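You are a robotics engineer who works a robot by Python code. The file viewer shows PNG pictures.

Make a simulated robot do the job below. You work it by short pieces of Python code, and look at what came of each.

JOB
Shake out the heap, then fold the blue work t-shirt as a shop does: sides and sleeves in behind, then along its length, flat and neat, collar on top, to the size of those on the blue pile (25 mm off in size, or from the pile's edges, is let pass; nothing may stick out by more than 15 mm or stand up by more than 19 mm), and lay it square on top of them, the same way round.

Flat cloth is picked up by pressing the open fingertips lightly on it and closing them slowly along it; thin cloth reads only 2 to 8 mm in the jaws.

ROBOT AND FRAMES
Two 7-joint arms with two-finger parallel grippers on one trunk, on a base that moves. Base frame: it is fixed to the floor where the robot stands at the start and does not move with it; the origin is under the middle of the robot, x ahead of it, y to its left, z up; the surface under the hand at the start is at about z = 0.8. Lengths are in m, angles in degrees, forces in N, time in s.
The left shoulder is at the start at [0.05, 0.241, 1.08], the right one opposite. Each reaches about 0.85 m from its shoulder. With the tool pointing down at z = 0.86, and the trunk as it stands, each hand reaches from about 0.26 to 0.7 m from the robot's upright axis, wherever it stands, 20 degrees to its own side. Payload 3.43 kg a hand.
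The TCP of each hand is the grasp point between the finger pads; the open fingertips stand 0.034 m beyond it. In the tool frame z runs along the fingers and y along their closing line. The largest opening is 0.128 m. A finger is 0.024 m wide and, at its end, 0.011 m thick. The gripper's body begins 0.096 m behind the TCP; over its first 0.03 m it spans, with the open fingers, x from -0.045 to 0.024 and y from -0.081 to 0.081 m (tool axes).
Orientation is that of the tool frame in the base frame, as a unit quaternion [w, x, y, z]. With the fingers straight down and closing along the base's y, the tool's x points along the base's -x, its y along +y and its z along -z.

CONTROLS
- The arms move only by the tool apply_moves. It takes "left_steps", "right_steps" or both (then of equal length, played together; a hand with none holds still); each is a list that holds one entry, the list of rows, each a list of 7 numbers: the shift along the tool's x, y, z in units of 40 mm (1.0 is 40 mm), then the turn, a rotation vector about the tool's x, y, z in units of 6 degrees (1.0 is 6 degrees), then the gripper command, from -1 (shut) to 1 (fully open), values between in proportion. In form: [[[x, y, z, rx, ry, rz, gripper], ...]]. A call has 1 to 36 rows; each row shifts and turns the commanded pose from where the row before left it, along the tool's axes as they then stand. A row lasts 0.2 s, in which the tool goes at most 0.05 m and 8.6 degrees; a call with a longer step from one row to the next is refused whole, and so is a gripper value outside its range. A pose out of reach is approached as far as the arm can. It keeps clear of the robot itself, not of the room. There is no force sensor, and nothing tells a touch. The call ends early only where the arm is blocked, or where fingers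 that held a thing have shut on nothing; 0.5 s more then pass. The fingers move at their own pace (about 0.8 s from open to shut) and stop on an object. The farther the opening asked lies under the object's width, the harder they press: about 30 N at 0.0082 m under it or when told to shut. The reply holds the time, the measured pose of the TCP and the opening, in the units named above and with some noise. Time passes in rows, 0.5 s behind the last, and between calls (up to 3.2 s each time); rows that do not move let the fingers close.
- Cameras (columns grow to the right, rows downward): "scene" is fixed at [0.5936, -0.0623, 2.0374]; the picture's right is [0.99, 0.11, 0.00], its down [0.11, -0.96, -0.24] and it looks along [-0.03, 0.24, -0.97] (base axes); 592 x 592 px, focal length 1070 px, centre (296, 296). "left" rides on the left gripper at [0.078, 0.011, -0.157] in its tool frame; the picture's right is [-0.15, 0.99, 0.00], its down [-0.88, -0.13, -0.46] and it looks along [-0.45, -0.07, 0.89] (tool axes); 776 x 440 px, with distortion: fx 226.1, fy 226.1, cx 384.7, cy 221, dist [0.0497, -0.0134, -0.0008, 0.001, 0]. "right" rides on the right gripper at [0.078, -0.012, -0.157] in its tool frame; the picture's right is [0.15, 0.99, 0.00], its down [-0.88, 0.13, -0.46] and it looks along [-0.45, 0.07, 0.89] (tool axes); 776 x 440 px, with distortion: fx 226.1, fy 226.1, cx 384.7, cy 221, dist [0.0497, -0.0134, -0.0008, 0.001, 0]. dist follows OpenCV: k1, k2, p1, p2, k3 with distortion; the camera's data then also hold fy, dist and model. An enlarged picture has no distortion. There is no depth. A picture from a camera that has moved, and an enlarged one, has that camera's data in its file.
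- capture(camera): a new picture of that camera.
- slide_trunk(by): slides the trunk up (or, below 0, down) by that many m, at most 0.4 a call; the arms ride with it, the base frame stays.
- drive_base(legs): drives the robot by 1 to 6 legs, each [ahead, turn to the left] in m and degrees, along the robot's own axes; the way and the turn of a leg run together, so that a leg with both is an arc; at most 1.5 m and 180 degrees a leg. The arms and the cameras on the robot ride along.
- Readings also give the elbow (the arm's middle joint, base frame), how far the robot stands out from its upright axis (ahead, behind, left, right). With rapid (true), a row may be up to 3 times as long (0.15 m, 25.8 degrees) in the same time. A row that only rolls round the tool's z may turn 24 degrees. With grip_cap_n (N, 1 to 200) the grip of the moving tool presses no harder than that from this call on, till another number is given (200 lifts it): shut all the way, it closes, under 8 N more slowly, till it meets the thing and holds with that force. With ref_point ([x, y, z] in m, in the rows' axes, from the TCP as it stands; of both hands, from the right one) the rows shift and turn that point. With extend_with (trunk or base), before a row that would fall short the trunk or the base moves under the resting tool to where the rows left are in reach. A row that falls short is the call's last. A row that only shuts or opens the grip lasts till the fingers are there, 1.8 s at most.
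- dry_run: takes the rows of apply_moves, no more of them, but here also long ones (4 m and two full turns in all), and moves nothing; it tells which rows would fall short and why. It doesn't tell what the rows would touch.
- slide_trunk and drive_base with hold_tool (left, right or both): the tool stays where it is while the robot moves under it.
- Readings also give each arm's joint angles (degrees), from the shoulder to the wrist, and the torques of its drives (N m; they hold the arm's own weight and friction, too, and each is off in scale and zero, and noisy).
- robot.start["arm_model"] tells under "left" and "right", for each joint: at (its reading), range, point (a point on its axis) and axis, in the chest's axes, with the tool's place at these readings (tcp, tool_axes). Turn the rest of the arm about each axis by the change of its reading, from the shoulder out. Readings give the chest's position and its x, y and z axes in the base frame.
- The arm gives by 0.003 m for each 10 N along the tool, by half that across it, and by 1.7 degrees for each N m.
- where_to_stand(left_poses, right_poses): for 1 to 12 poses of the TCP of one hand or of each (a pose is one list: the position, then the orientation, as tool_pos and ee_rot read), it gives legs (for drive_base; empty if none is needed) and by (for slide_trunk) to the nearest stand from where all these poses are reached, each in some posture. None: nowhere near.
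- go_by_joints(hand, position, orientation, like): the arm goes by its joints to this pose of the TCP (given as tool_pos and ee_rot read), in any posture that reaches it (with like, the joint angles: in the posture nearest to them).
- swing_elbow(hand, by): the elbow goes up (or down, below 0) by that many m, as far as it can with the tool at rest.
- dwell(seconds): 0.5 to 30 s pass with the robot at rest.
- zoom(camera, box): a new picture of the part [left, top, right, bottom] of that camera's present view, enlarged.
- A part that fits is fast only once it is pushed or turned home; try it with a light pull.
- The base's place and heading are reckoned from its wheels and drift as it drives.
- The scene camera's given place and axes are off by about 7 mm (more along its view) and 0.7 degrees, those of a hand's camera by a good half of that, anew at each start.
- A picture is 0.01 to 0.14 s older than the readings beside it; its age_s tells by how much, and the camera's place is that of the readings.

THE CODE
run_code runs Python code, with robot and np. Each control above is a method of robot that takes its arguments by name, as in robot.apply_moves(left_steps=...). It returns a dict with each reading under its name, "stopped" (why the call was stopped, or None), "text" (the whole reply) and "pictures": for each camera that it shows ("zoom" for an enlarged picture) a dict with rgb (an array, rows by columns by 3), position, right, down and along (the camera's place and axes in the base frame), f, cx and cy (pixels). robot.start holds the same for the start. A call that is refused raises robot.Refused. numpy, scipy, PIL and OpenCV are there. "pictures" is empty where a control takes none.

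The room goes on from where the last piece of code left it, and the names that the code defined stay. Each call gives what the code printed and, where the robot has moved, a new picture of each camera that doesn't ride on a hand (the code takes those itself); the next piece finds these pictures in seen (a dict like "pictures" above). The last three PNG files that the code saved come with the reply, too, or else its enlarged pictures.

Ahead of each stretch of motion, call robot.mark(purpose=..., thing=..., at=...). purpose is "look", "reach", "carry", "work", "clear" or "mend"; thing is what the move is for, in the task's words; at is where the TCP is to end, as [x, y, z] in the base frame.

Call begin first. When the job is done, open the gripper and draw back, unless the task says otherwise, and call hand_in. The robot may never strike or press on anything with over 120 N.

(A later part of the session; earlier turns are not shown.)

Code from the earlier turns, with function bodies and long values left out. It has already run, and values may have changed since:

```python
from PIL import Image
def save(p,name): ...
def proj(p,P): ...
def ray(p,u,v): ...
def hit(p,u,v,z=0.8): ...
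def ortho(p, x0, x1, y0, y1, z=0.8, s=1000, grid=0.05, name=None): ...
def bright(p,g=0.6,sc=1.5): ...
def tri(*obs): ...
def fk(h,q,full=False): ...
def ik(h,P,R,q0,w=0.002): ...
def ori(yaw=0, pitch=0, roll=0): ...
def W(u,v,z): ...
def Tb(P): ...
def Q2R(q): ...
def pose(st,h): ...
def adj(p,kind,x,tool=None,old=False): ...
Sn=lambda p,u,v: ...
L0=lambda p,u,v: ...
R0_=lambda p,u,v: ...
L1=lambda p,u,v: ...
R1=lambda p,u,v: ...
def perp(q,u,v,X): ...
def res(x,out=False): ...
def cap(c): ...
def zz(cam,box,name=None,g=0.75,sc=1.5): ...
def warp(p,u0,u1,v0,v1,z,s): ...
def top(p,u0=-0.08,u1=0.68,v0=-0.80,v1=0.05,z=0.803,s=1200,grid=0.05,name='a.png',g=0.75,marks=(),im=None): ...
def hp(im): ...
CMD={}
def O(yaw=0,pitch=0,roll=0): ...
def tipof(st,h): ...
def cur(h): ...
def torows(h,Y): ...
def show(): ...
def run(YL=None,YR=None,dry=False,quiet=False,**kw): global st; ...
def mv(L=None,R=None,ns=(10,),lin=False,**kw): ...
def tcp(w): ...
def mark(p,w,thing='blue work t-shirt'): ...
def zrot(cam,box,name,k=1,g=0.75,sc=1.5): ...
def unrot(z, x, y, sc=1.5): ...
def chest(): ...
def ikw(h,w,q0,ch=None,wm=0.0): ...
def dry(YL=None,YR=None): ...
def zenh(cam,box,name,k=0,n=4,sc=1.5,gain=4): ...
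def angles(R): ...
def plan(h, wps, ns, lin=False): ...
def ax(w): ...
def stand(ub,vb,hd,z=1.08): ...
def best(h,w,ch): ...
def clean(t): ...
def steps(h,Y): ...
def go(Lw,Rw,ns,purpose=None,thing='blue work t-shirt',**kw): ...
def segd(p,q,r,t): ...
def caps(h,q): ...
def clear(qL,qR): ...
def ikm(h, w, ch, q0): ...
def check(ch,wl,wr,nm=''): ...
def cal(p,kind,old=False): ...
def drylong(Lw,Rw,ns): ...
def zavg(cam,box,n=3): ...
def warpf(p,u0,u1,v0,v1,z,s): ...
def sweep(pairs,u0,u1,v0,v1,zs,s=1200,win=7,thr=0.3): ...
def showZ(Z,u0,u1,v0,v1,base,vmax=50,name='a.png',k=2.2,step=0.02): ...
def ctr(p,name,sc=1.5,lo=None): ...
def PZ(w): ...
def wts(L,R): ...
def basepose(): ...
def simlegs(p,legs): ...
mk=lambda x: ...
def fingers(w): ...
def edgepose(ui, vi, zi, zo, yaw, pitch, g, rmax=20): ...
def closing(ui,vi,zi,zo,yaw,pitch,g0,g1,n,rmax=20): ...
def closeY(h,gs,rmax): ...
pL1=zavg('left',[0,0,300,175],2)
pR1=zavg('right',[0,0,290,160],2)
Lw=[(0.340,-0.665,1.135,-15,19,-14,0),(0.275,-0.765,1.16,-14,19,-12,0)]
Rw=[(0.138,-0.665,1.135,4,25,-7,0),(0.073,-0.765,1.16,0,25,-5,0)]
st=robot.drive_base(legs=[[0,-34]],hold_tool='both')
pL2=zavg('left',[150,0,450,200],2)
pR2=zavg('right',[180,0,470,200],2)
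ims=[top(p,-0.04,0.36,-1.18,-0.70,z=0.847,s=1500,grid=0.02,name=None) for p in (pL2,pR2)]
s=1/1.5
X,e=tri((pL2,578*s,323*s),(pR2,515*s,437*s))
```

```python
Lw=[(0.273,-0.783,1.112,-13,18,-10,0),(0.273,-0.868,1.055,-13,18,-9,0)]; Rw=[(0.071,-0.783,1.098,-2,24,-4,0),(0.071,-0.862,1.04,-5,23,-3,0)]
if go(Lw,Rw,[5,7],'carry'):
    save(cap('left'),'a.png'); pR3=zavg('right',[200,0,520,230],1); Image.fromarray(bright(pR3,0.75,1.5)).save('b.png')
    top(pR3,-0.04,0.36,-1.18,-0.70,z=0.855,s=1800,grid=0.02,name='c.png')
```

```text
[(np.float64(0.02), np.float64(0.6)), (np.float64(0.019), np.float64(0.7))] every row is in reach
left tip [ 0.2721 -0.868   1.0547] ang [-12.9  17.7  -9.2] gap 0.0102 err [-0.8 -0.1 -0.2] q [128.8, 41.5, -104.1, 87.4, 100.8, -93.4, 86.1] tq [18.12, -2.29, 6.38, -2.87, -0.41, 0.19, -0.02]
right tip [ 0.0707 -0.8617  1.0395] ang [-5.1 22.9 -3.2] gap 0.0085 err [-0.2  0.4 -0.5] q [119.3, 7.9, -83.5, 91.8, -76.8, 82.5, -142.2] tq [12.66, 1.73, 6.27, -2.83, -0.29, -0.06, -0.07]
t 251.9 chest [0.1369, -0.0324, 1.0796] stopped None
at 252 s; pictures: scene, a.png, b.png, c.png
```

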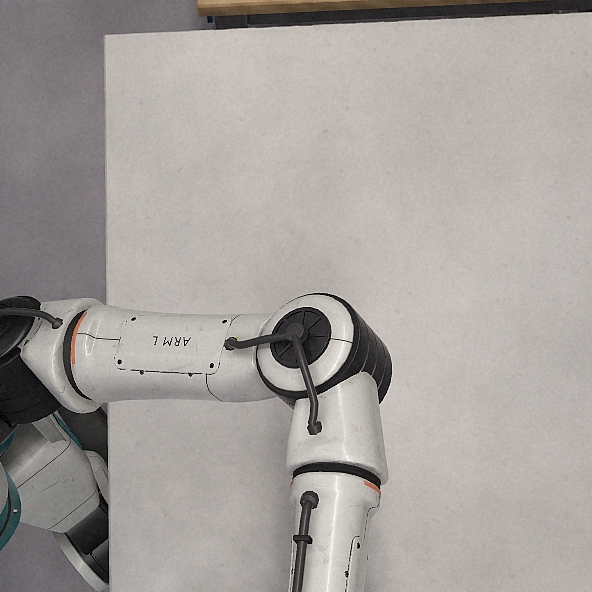

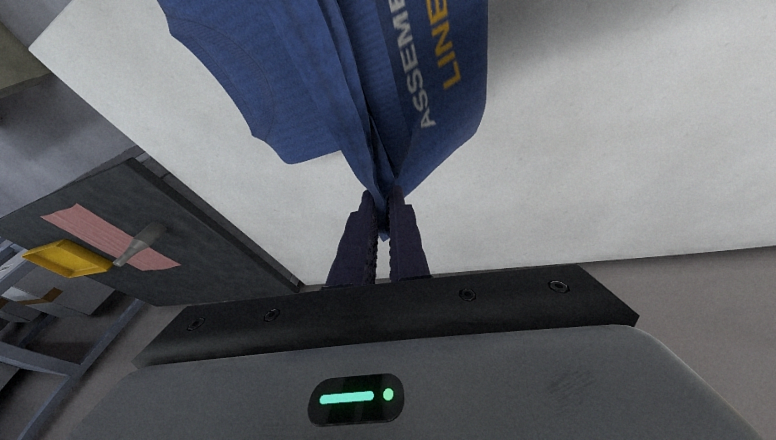

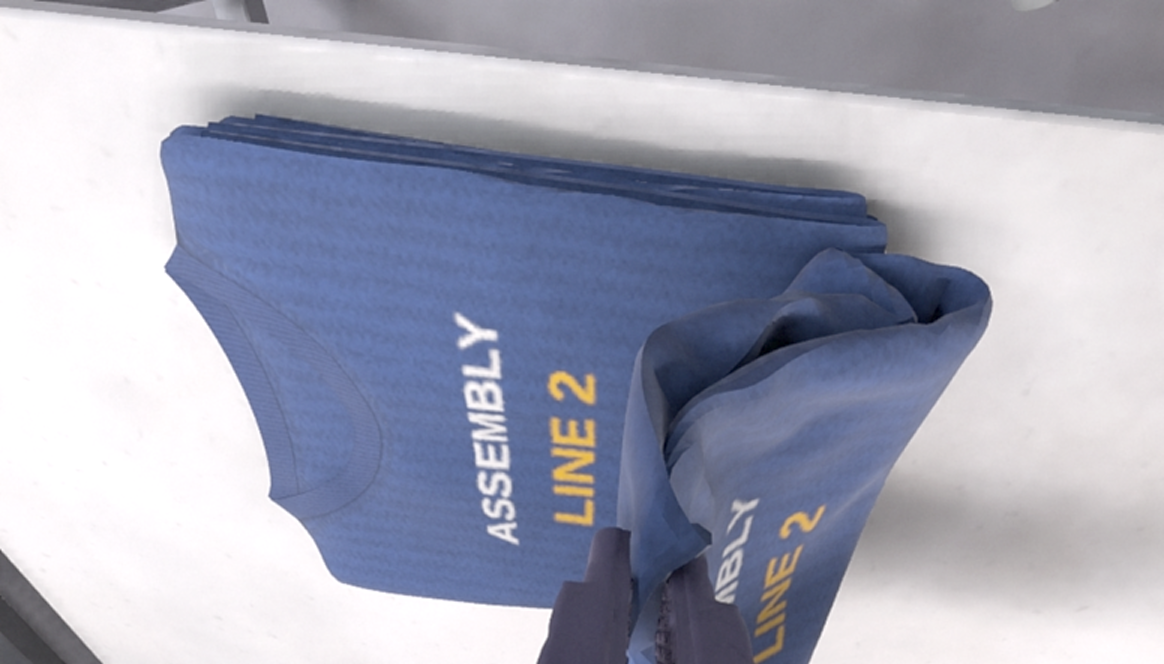

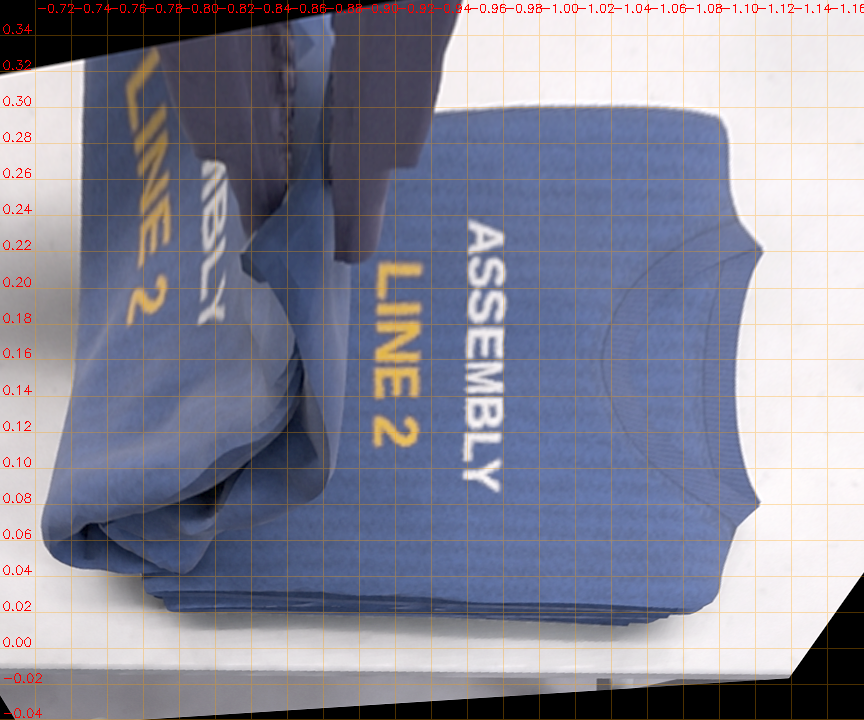

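```python
Lw=[(0.272,-0.925,1.047,-13,18,-9,0)]; Rw=[(0.069,-0.918,1.035,-8,22,-3,0)]
if go(Lw,Rw,[6],'carry'):
    save(cap('left'),'a.png'); pR3=zavg('right',[230,0,570,240],1); Image.fromarray(bright(pR3,0.75,1.5)).save('b.png')
    top(pR3,-0.04,0.36,-1.18,-0.70,z=0.855,s=1800,grid=0.02,name='c.png')
```

```text
[(np.float64(0.012), np.float64(0.0)), (np.float64(0.011), np.float64(0.7))] every row is in reach
left tip [ 0.272  -0.925   1.0478] ang [-13.   18.1  -9.1] gap 0.0102 err [-0.1  0.1  0.8] q [124.1, 31.9, -103.5, 75.4, 99.4, -91.4, 83.9] tq [19.99, -2.02, 6.18, -3.11, -0.44, 0.19, -0.01]
right tip [ 0.069  -0.9177  1.0349] ang [-7.7 21.9 -2.8] gap 0.0085 err [-0.   0.1 -0.1] q [116.9, 11.5, -84.9, 87.8, -77.8, 83.7, -147.8] tq [13.95, 1.37, 6.57, -2.85, -0.2, -0.08, -0.04]
t 254.1 chest [0.137, -0.0324, 1.0796] stopped None
at 254 s; pictures: scene, a.png, b.png, c.png
```

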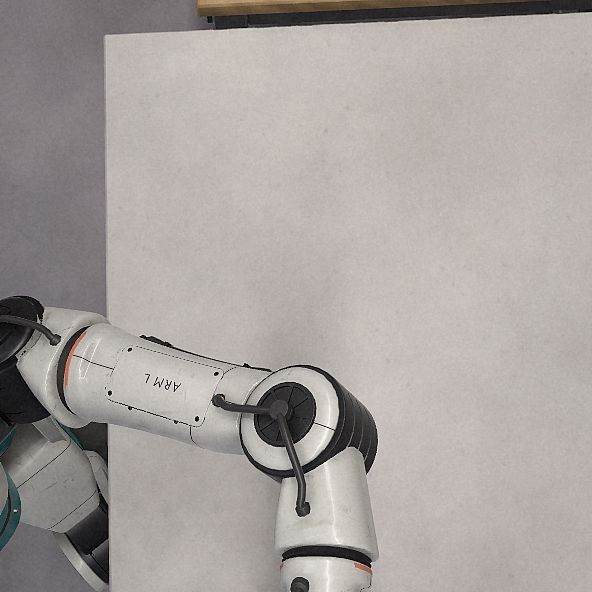

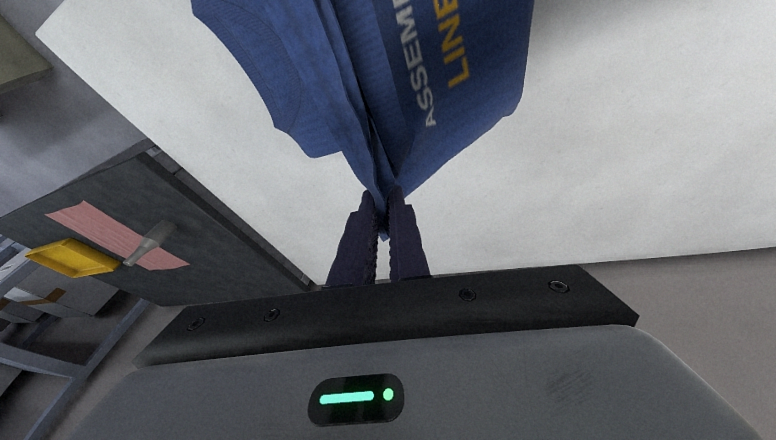

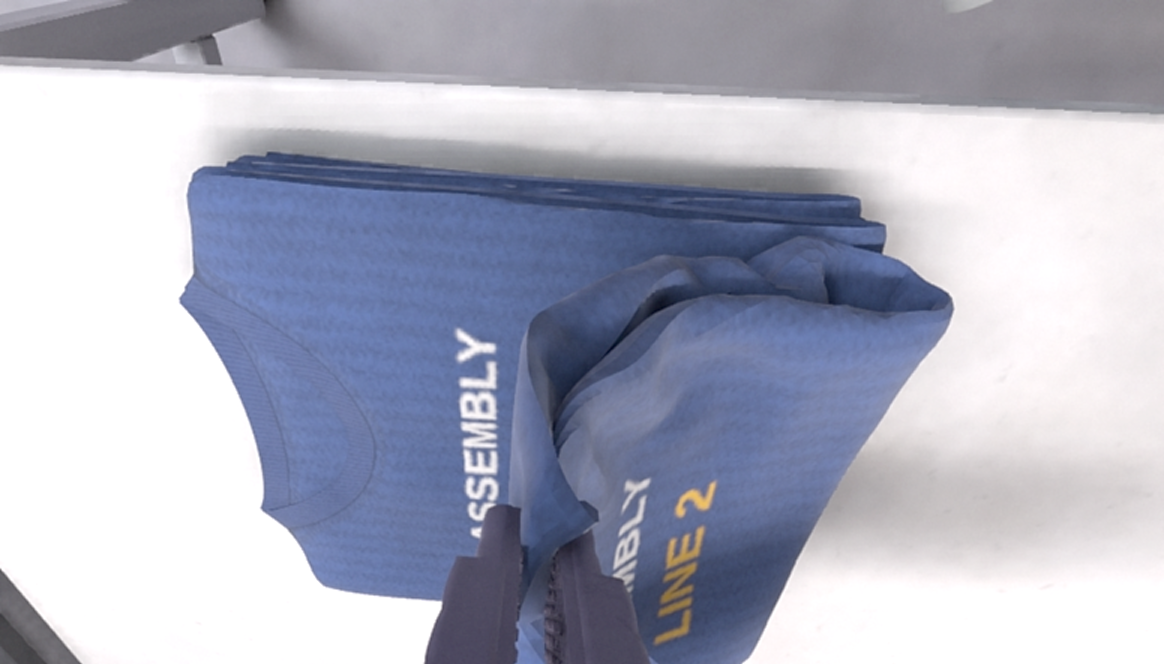

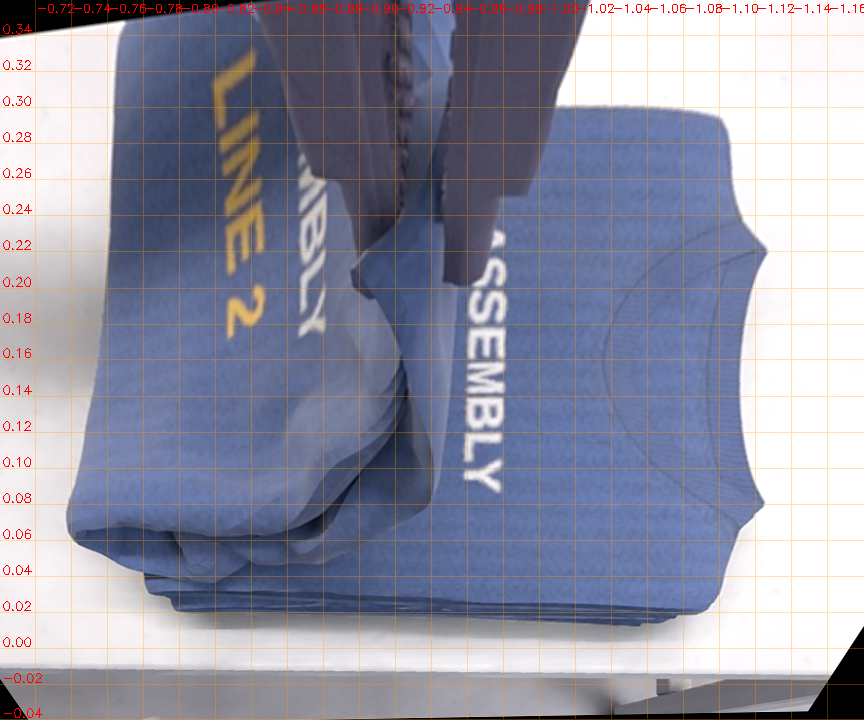

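```python
zz('right',[370,65,510,165],'a.png'); zz('left',[380,0,580,200],'b.png');
```

```text
at 254 s; pictures: a.png, b.png
```

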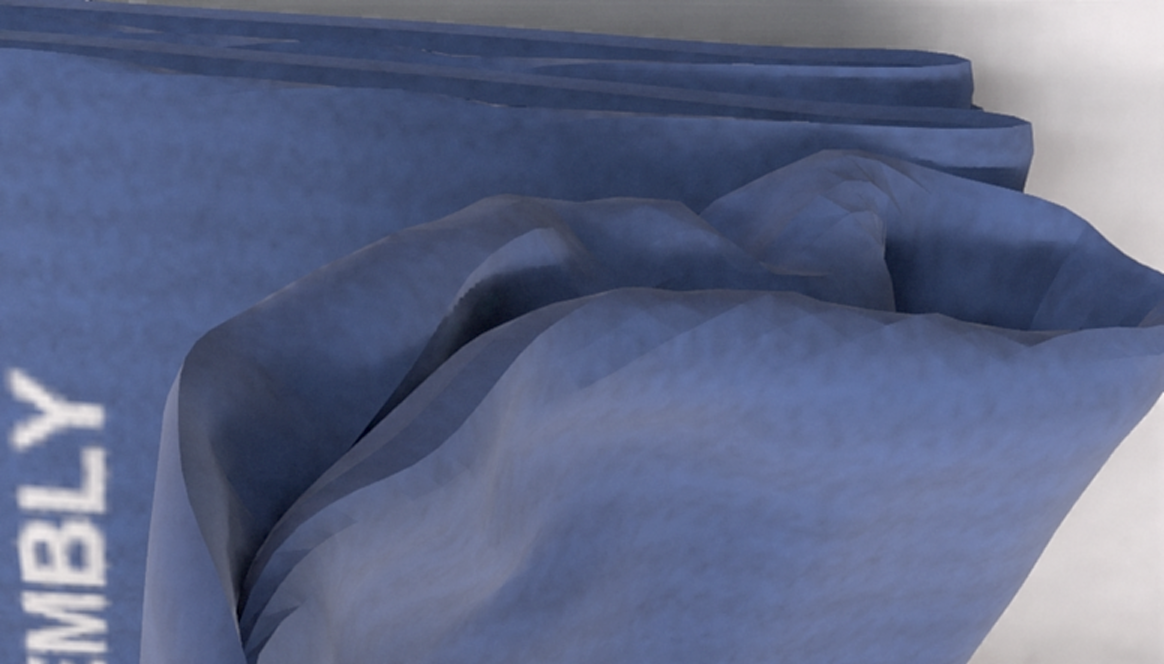

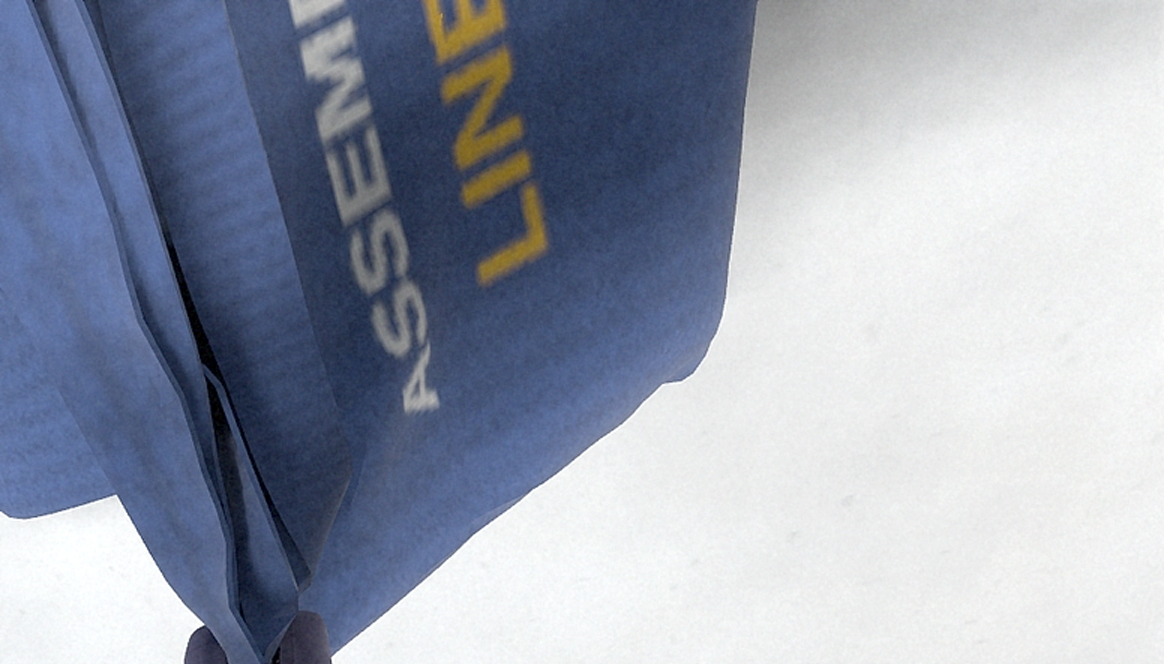

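```python
pL4=zavg('left',[380,0,580,200],2); pR4=zavg('right',[370,120,500,250],2)
Image.fromarray(bright(pL4,0.7,1.5)).save('a.png'); Image.fromarray(bright(pR4,0.75,1.5)).save('b.png')
```

```text
at 254 s; pictures: a.png, b.png
```

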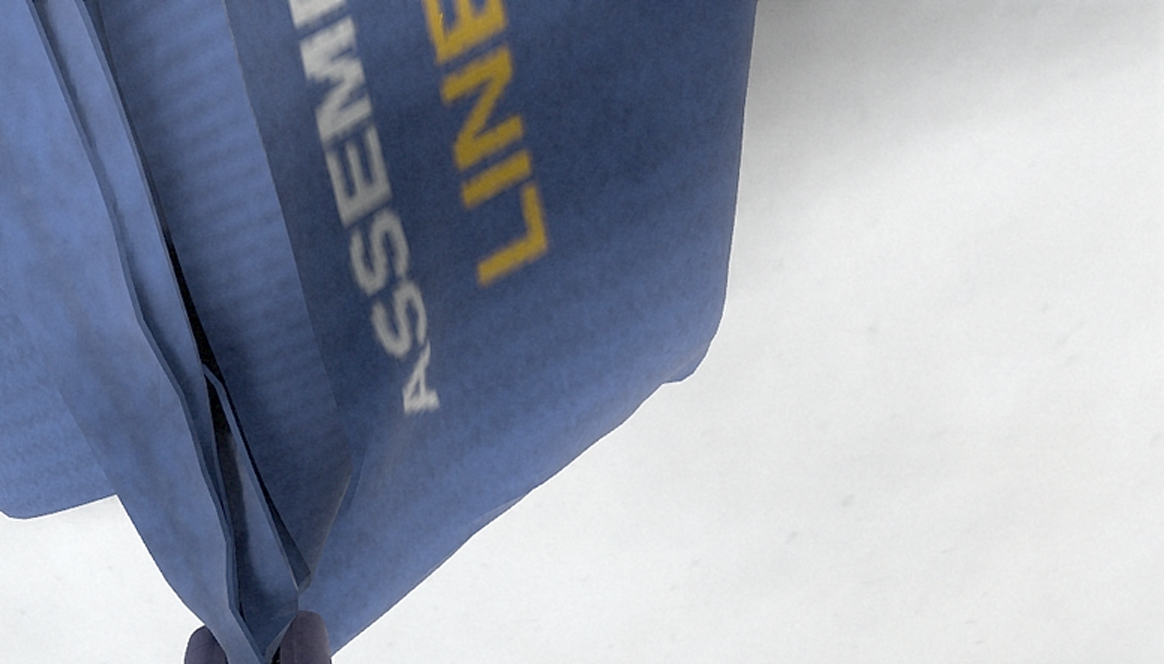

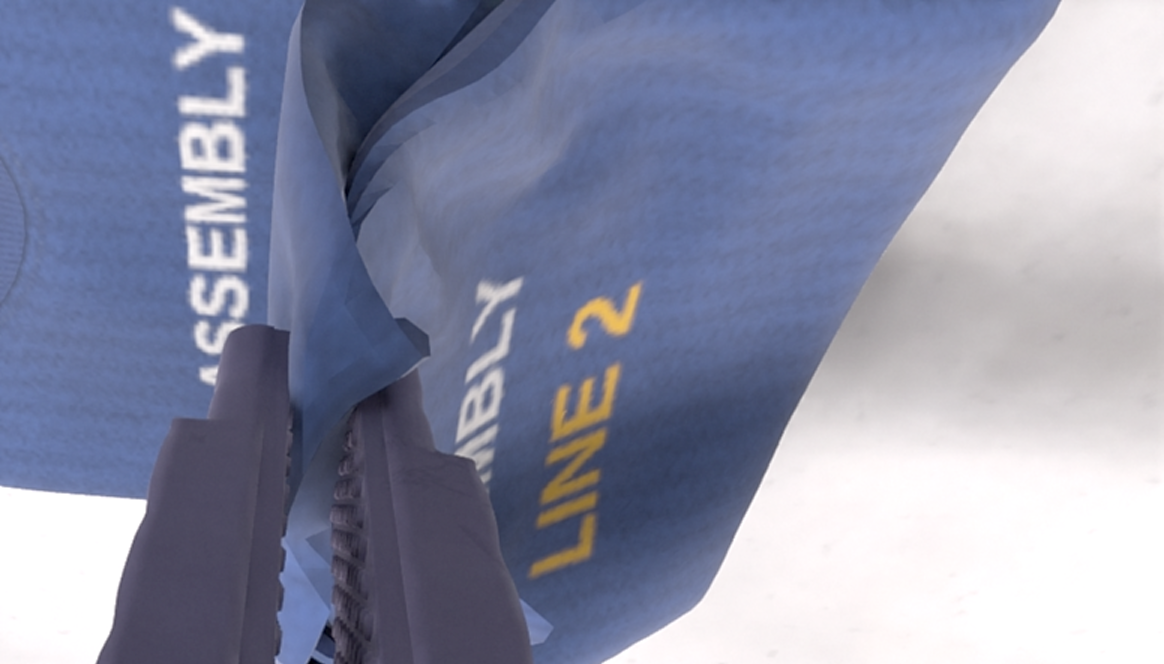

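```python
for nm,a,b_ in (('L top',(481,286),(531,577)),('L foot',(548,247),(591,560)),('fold far',(712,345),(700,603))):
    X,e=tri((pL4,a[0]*s,a[1]*s),(pR4,b_[0]*s,b_[1]*s)); print(nm,np.round(Tb(X),4),e)
for px in ((530,523),(596,527)): print('pile L',np.round(Tb(hit(pR2,*(np.array((555,421) if px[0]==530 else (590,421))*s),0.847)),4))
```

```text
L top [ 0.2406 -0.8545  0.9296] [0.0002, 0.0002]
L foot [ 0.2393 -0.8339  0.9211] [0.0005, 0.0005]
fold far [ 0.3007 -0.779   0.8869] [0.0002, 0.0002]
pile L [ 0.2248 -0.9347  0.847 ]
pile L [ 0.2194 -0.9112  0.847 ]
at 254 s; pictures: none, as the robot has not moved
```

```python
Lw=[(0.272,-0.988,0.955,-14,18,-9,0)]; Rw=[(0.066,-0.992,0.95,-11,21,-3,0)]
if go(Lw,Rw,[8],'carry'):
    save(cap('left'),'a.png'); pR3=zavg('right',[260,0,640,260],1); Image.fromarray(bright(pR3,0.75,1.5)).save('b.png')
    top(pR3,-0.04,0.36,-1.18,-0.70,z=0.865,s=1800,grid=0.02,name='c.png')
```

```text
[(np.float64(0.017), np.float64(0.2)), (np.float64(0.017), np.float64(0.5))] every row is in reach
left tip [ 0.2711 -0.988   0.9563] ang [-13.9  17.8  -9. ] gap 0.0102 err [-0.8 -0.2  1.4] q [113.5, 24.3, -106.3, 68.2, 95.4, -81.3, 84.3] tq [23.15, -0.25, 5.9, -2.72, -0.45, 0.28, 0.03]
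right tip [ 0.0656 -0.9914  0.9496] ang [-11.   21.   -2.9] gap 0.0085 err [-0.5  0.5 -0.4] q [108.7, 17.1, -92.2, 88.4, -84.7, 76.6, -151.5] tq [14.96, 1.59, 6.67, -1.75, -0.29, -0.02, -0.06]
t 256.5 chest [0.1369, -0.0323, 1.0792] stopped None
at 257 s; pictures: scene, a.png, b.png, c.png
```

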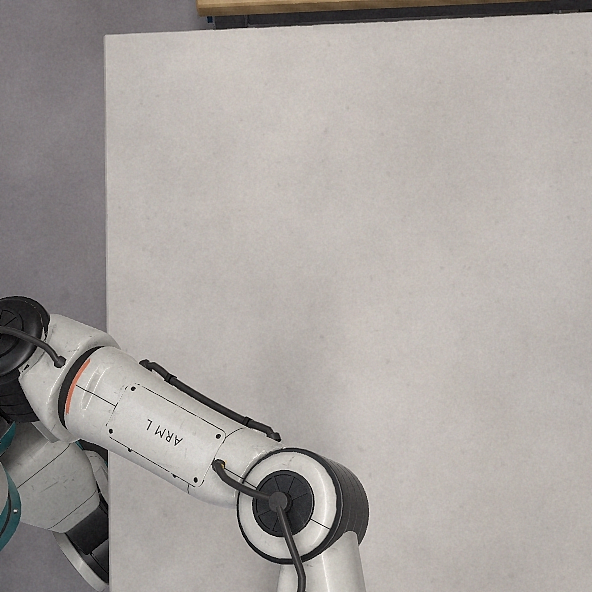

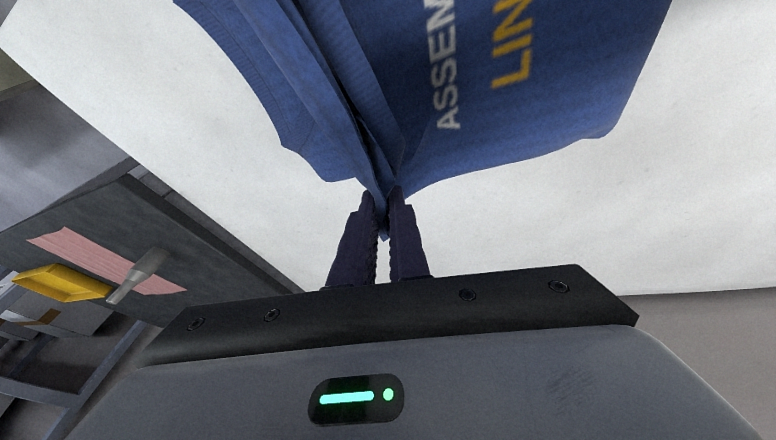

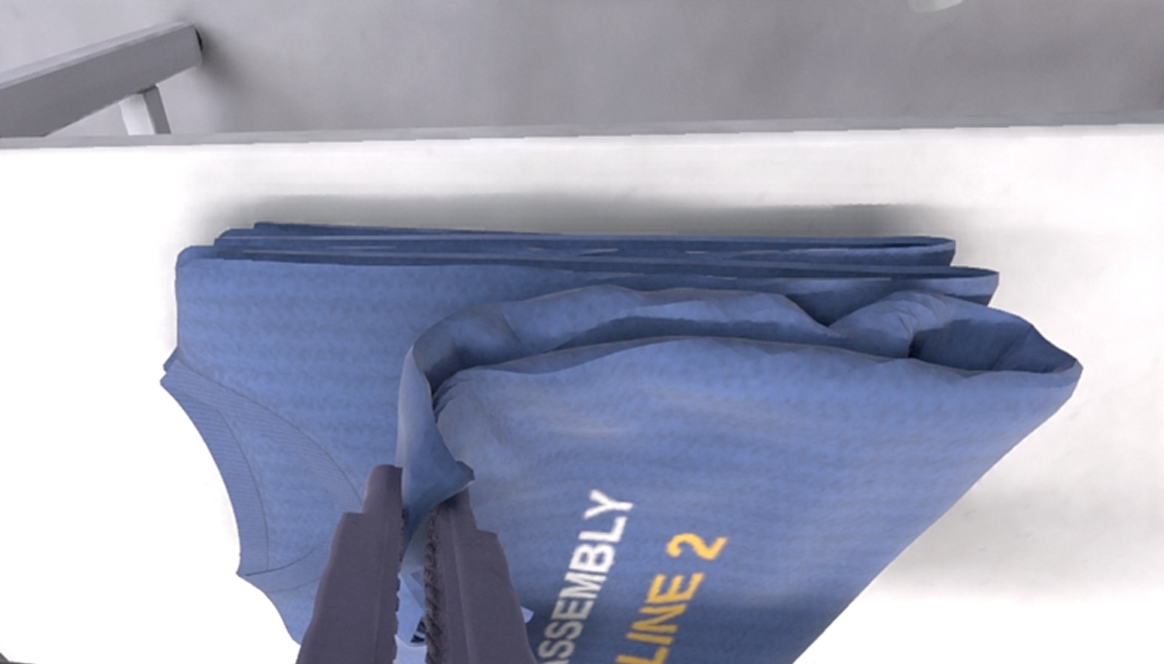

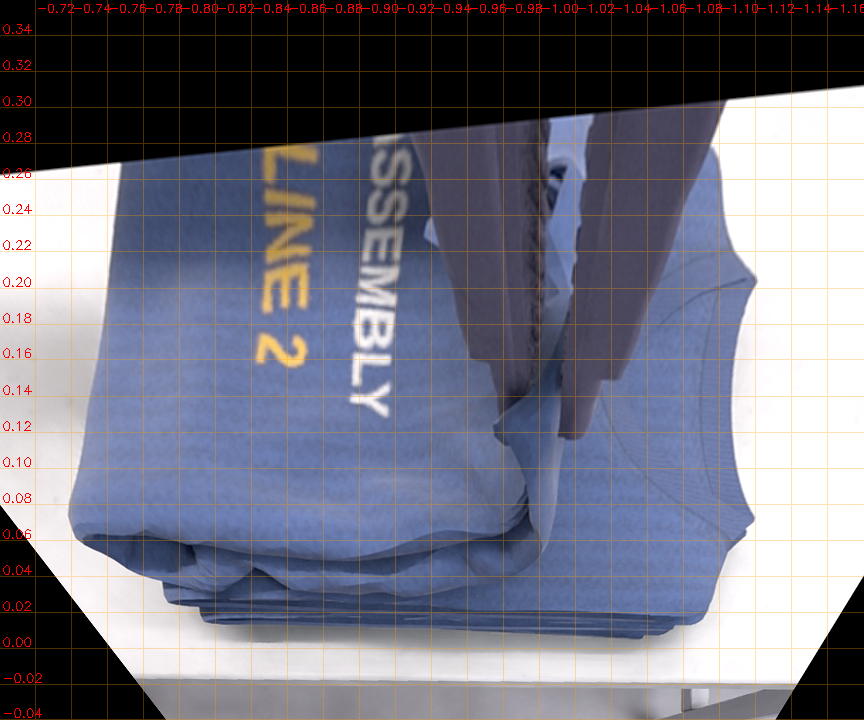

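```python
p=cap('left')
print([np.round(Tb(hit(p,607,135,z)),3).tolist() for z in (0.865,0.875,0.885)])
Lw=[(0.272,-1.030,0.892,-15,18,-9,0)]; Rw=[(0.066,-1.050,0.892,-12,20,-3,0)]
if go(Lw,Rw,[7],'carry'):
    pl=cap('left'); save(pl,'a.png'); pR3=zavg('right',[260,0,700,300],1); Image.fromarray(bright(pR3,0.75,1.5)).save('b.png')
    ims=[top(p,-0.02,0.36,-1.16,-0.70,z=0.87,s=1500,grid=0.02,name=None) for p in (pl,cap('right'))]
    Image.fromarray(np.hstack(ims)).save('c.png')
```

```text
[[0.327, -0.785, 0.865], [0.32, -0.79, 0.875], [0.313, -0.796, 0.885]]
[(np.float64(0.013), np.float64(0.2)), (np.float64(0.015), np.float64(0.3))] every row is in reach
left tip [ 0.2712 -1.0305  0.8926] ang [-14.7  18.   -9. ] gap 0.0105 err [-0.8 -0.7  0.6] q [105.8, 17.1, -108.3, 58.3, 93.6, -74.8, 82.0] tq [22.99, -0.4, 5.05, -2.75, -0.52, 0.25, 0.06]
right tip [ 0.0659 -1.0496  0.8915] ang [-11.8  19.9  -2.6] gap 0.0088 err [-0.1  0.1 -0.5] q [102.1, 18.8, -95.5, 81.7, -87.9, 72.3, -159.2] tq [16.05, 1.61, 6.47, -1.58, -0.58, 0.19, -0.02]
t 258.7 chest [0.1369, -0.0323, 1.0795] stopped None
at 259 s; pictures: scene, a.png, b.png, c.png
```

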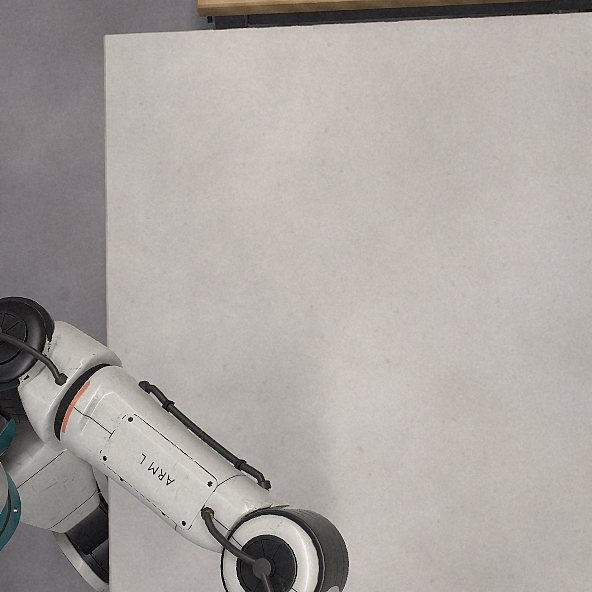

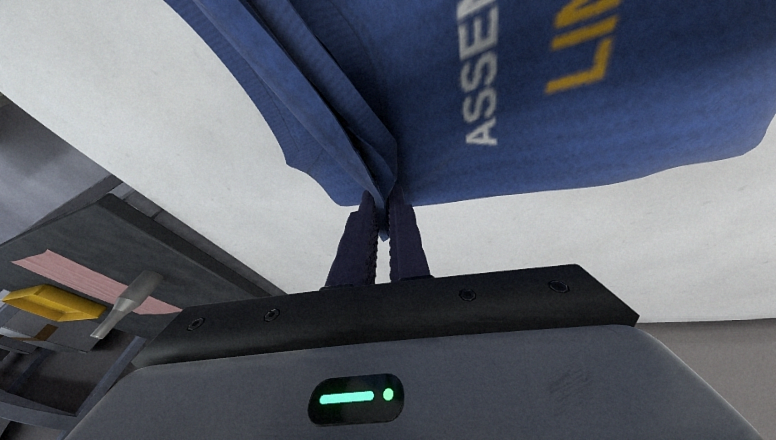

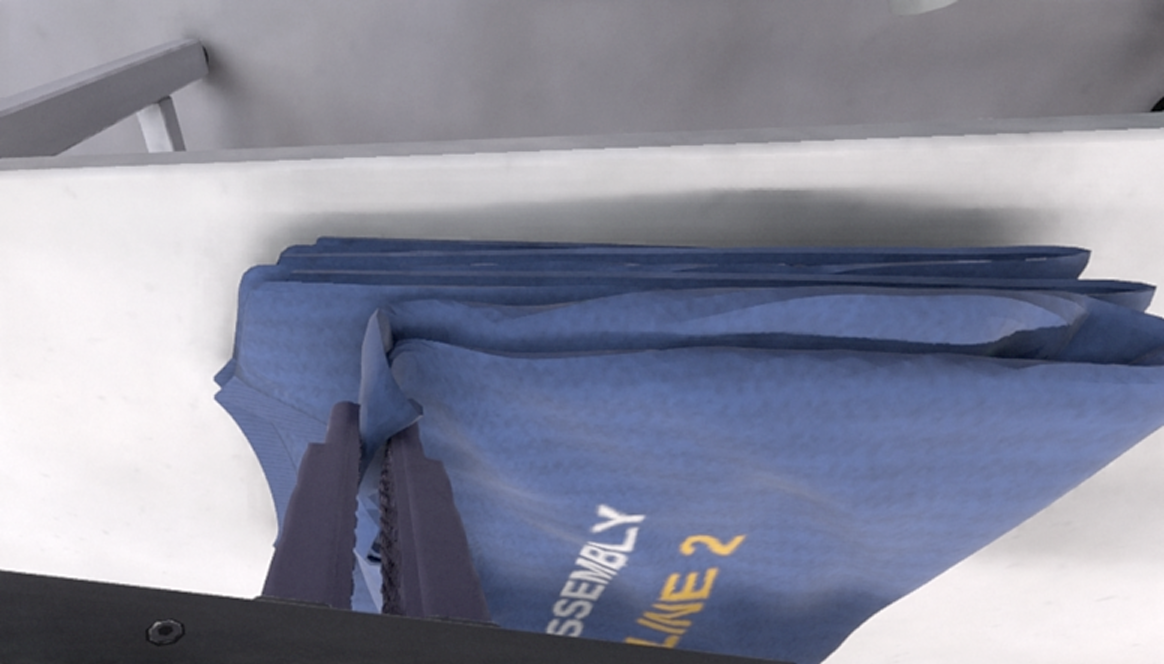

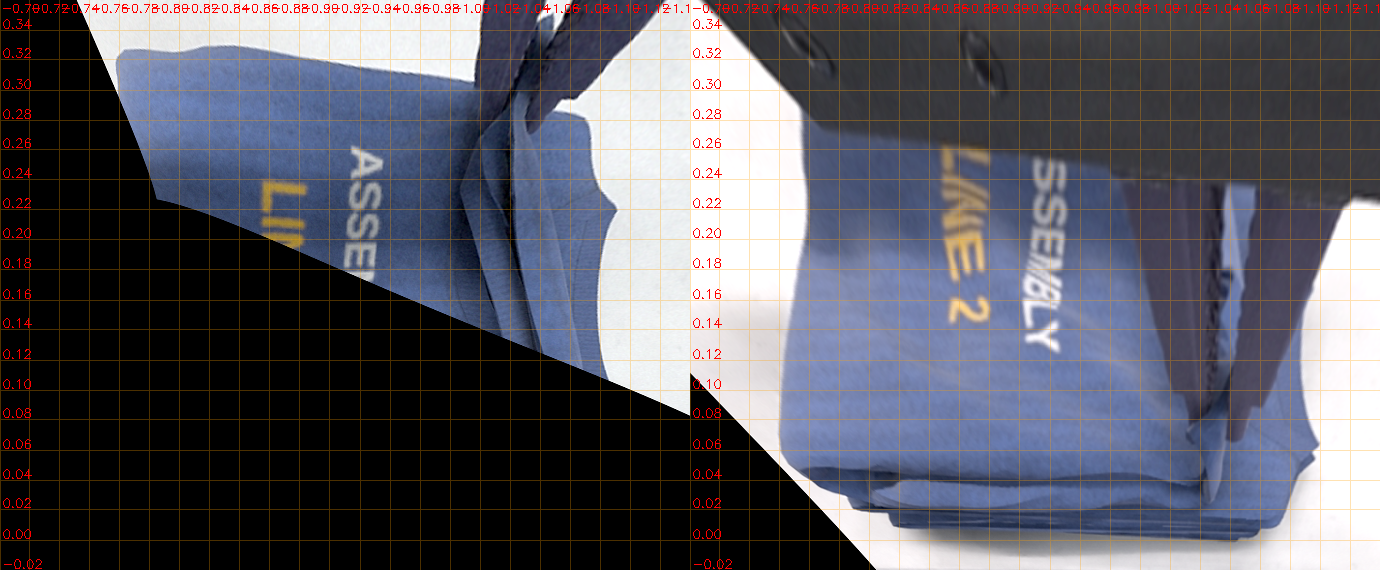

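```python
Lw=[(0.271,-0.905,1.06,-14,18,-9,0),(0.270,-0.775,1.155,-14,19,-11,0),(0.270,-0.718,1.10,-14,19,-11,0)]
Rw=[(0.066,-0.91,1.06,-9,22,-3,0),(0.066,-0.775,1.155,-3,25,-2,0),(0.066,-0.722,1.10,-2,25,0,0)]
if go(Lw,Rw,[8,7,6],'mend'):
    pl=cap('left'); save(pl,'a.png'); pR3=zavg('right',[200,0,520,230],1); Image.fromarray(bright(pR3,0.75,1.5)).save('b.png')
    top(pR3,-0.04,0.36,-1.14,-0.66,z=0.847,s=1800,grid=0.02,name='c.png')
```

```text
[(np.float64(0.035), np.float64(0.4)), (np.float64(0.036), np.float64(1.2))] every row is in reach
left tip [ 0.27   -0.7187  1.1003] ang [-14.2  19.  -10.9] gap 0.0102 err [ 0.1 -0.7  0.3] q [141.8, 64.3, -99.0, 106.5, 104.8, -106.7, 84.0] tq [10.83, -5.93, 5.22, -3.42, -0.4, 0.3, 0.03]
right tip [ 0.0658 -0.7224  1.0998] ang [-1.8 25.1 -0. ] gap 0.0085 err [-0.2 -0.4 -0.2] q [130.4, -3.3, -75.6, 89.2, -68.0, 82.6, -131.7] tq [9.24, 4.63, 5.9, -3.96, -0.29, -0.11, -0.1]
t 263.4 chest [0.1371, -0.0324, 1.0793] stopped None
at 264 s; pictures: scene, a.png, b.png, c.png
```

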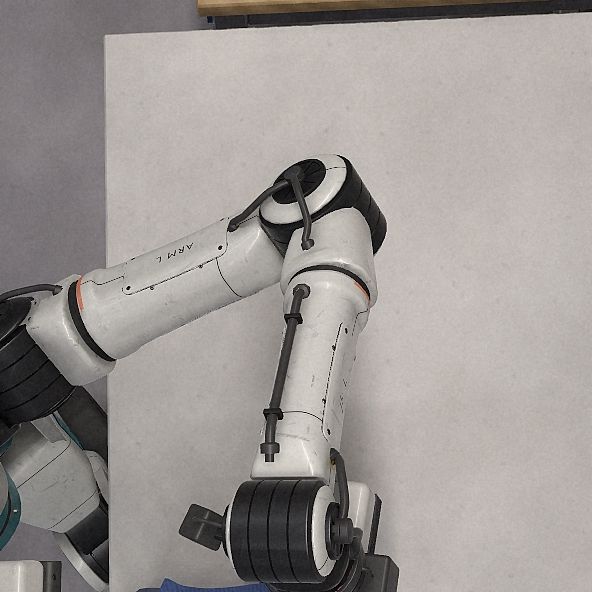

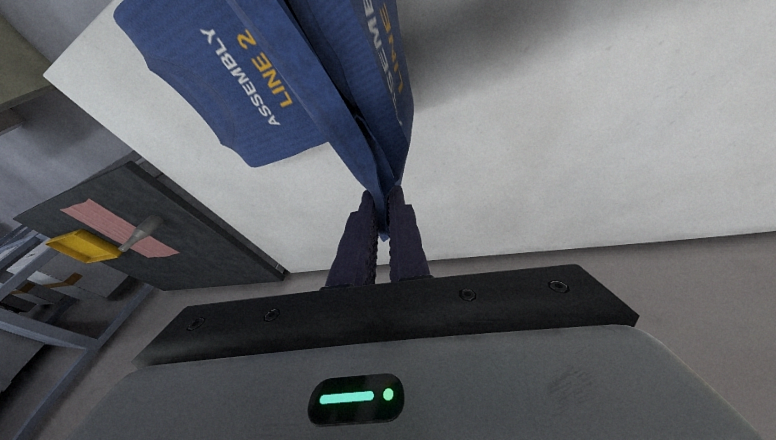

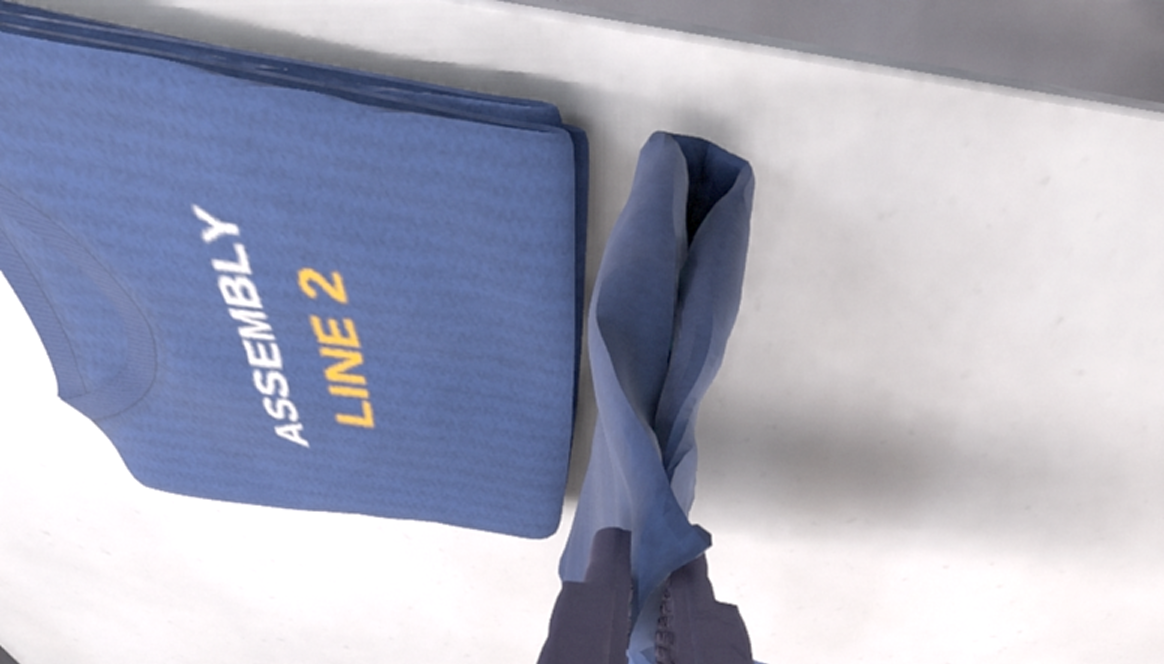

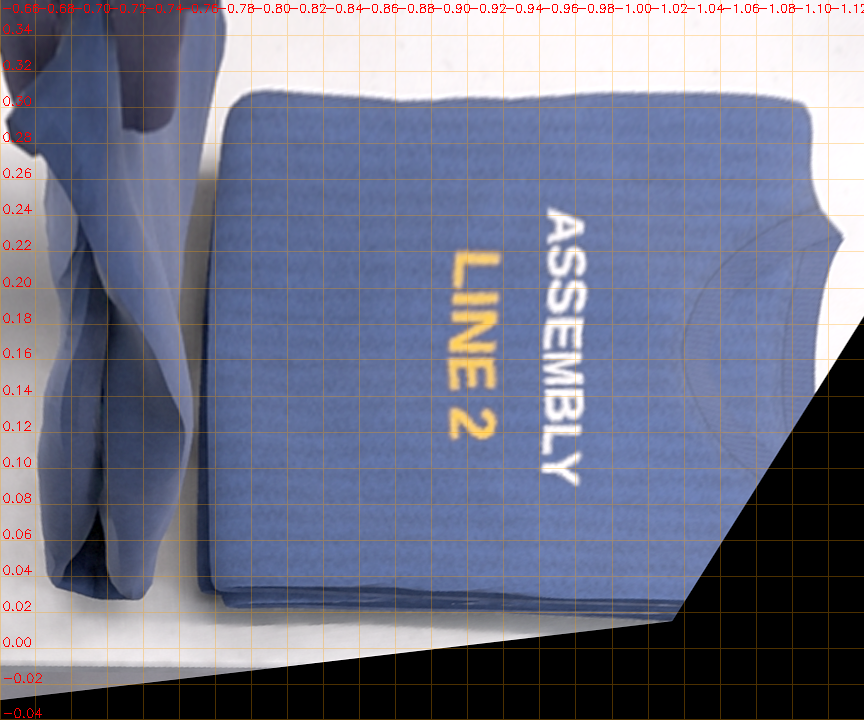

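```python
Lw=[(0.271,-0.795,1.07,-14,18,-10,0),(0.271,-0.872,1.03,-14,18,-9,0),(0.271,-0.948,0.965,-14,18,-9,0),(0.271,-0.996,0.895,-15,18,-9,0)]
Rw=[(0.066,-0.798,1.07,-4,24,-1,0),(0.066,-0.878,1.03,-7,22,-2,0),(0.065,-0.960,0.965,-10,21,-3,0),(0.064,-1.014,0.895,-12,20,-3,0)]
if go(Lw,Rw,[5,5,5,6],'carry'):
    pl=cap('left'); save(pl,'a.png'); pR3=zavg('right',[260,0,700,300],1); Image.fromarray(bright(pR3,0.75,1.5)).save('b.png')
    ims=[top(p,-0.02,0.36,-1.16,-0.70,z=0.87,s=1500,grid=0.02,name=None) for p in (pl,cap('right'))]
    Image.fromarray(np.hstack(ims)).save('c.png')
```

```text
[(np.float64(0.022), np.float64(0.4)), (np.float64(0.022), np.float64(0.8))] every row is in reach
left tip [ 0.2698 -0.9962  0.8968] ang [-15.   17.8  -9.1] gap 0.0105 err [-1.  -0.4  1.9] q [108.2, 24.5, -108.0, 70.3, 92.0, -75.4, 86.2] tq [22.16, -0.07, 5.81, -2.99, -0.48, 0.24, -0.04]
right tip [ 0.0639 -1.0138  0.8947] ang [-11.8  20.3  -2.7] gap 0.0088 err [-0.3  0.  -0.4] q [104.5, 18.4, -96.9, 88.2, -87.9, 71.3, -152.4] tq [14.65, 1.73, 6.41, -1.61, -0.51, 0.21, -0.08]
t 269.6 chest [0.1369, -0.0323, 1.079] stopped None
at 270 s; pictures: scene, a.png, b.png, c.png
```

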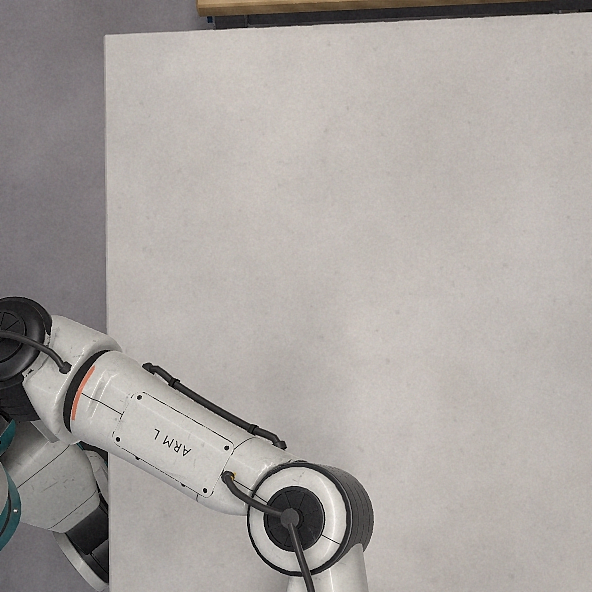

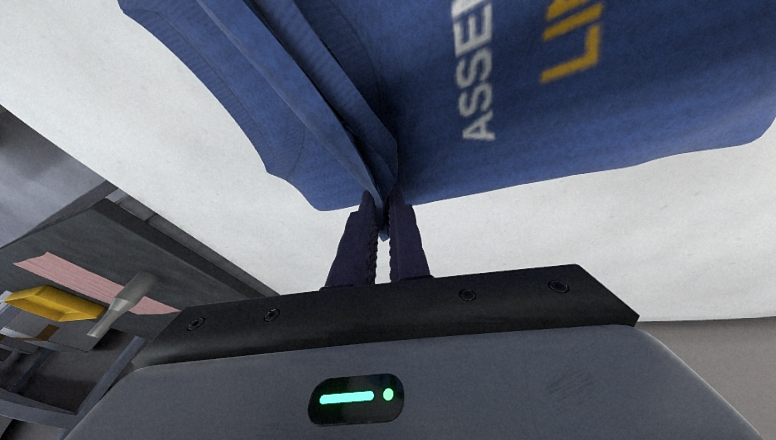

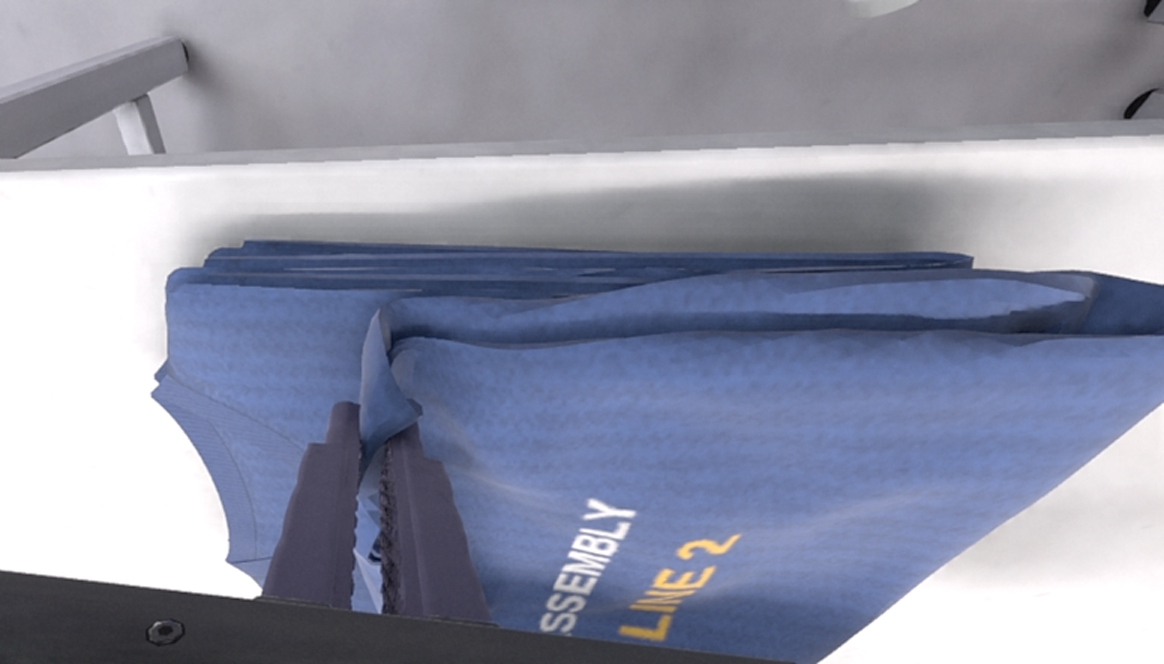

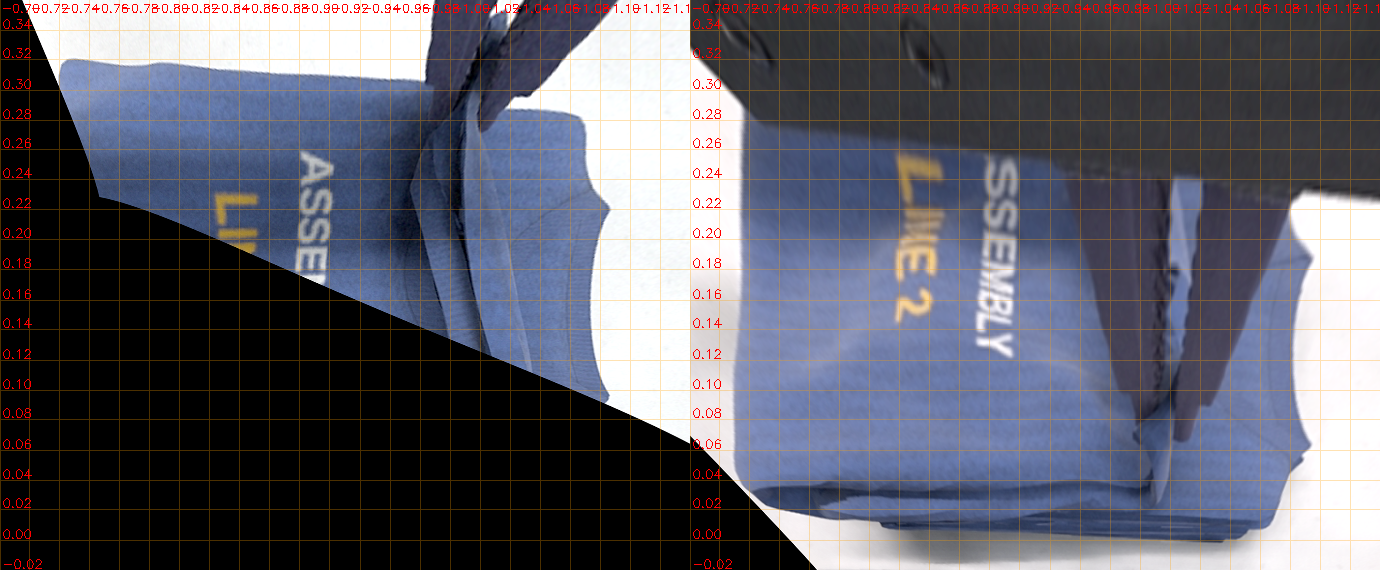

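```python
Lw=[(0.272,-1.012,0.888,-14,17,-8,0),(0.272,-1.028,0.869,-13,16,-7,0),(0.272,-1.028,0.869,-13,16,-7,0.012),(0.2665,-1.051,0.873,-13,16,-7,0.058)]
Rw=[(0.066,-1.029,0.888,-12,19,-4,0),(0.066,-1.044,0.869,-12,18,-5,0),(0.066,-1.044,0.869,-12,18,-5,0.012),(0.061,-1.067,0.872,-12,18,-5,0.058)]
if go(Lw,Rw,[3,4,2,7],'carry'):
    pl=cap('left'); pr=cap('right'); zz('left',[180,0,620,280],'a.png'); zz('right',[220,40,620,290],'b.png')
    ims=[top(p,-0.02,0.36,-1.16,-0.70,z=0.87,s=1500,grid=0.02,name=None) for p in (pl,pr)]
    Image.fromarray(np.hstack(ims)).save('c.png')
```

```text
[(np.float64(0.008), np.float64(0.7)), (np.float64(0.008), np.float64(0.6))] every row is in reach
left tip [ 0.2655 -1.0508  0.8756] ang [-12.7  16.   -6.8] gap 0.0581 err [-1.1 -0.1  2.7] q [101.6, 8.7, -107.2, 43.5, 95.1, -77.5, 77.1] tq [23.89, -0.38, 4.45, -1.47, 0.03, 0.55, 0.11]
right tip [ 0.0606 -1.0664  0.8735] ang [-12.   18.2  -4.7] gap 0.0578 err [-0.6  0.3  1.5] q [101.7, 18.0, -98.5, 79.5, -88.4, 71.6, -160.9] tq [14.58, 0.48, 5.21, -1.57, -0.49, 0.28, -0.21]
t 273.8 chest [0.1366, -0.0319, 1.0803] stopped None
at 274 s; pictures: scene, a.png, b.png, c.png
```

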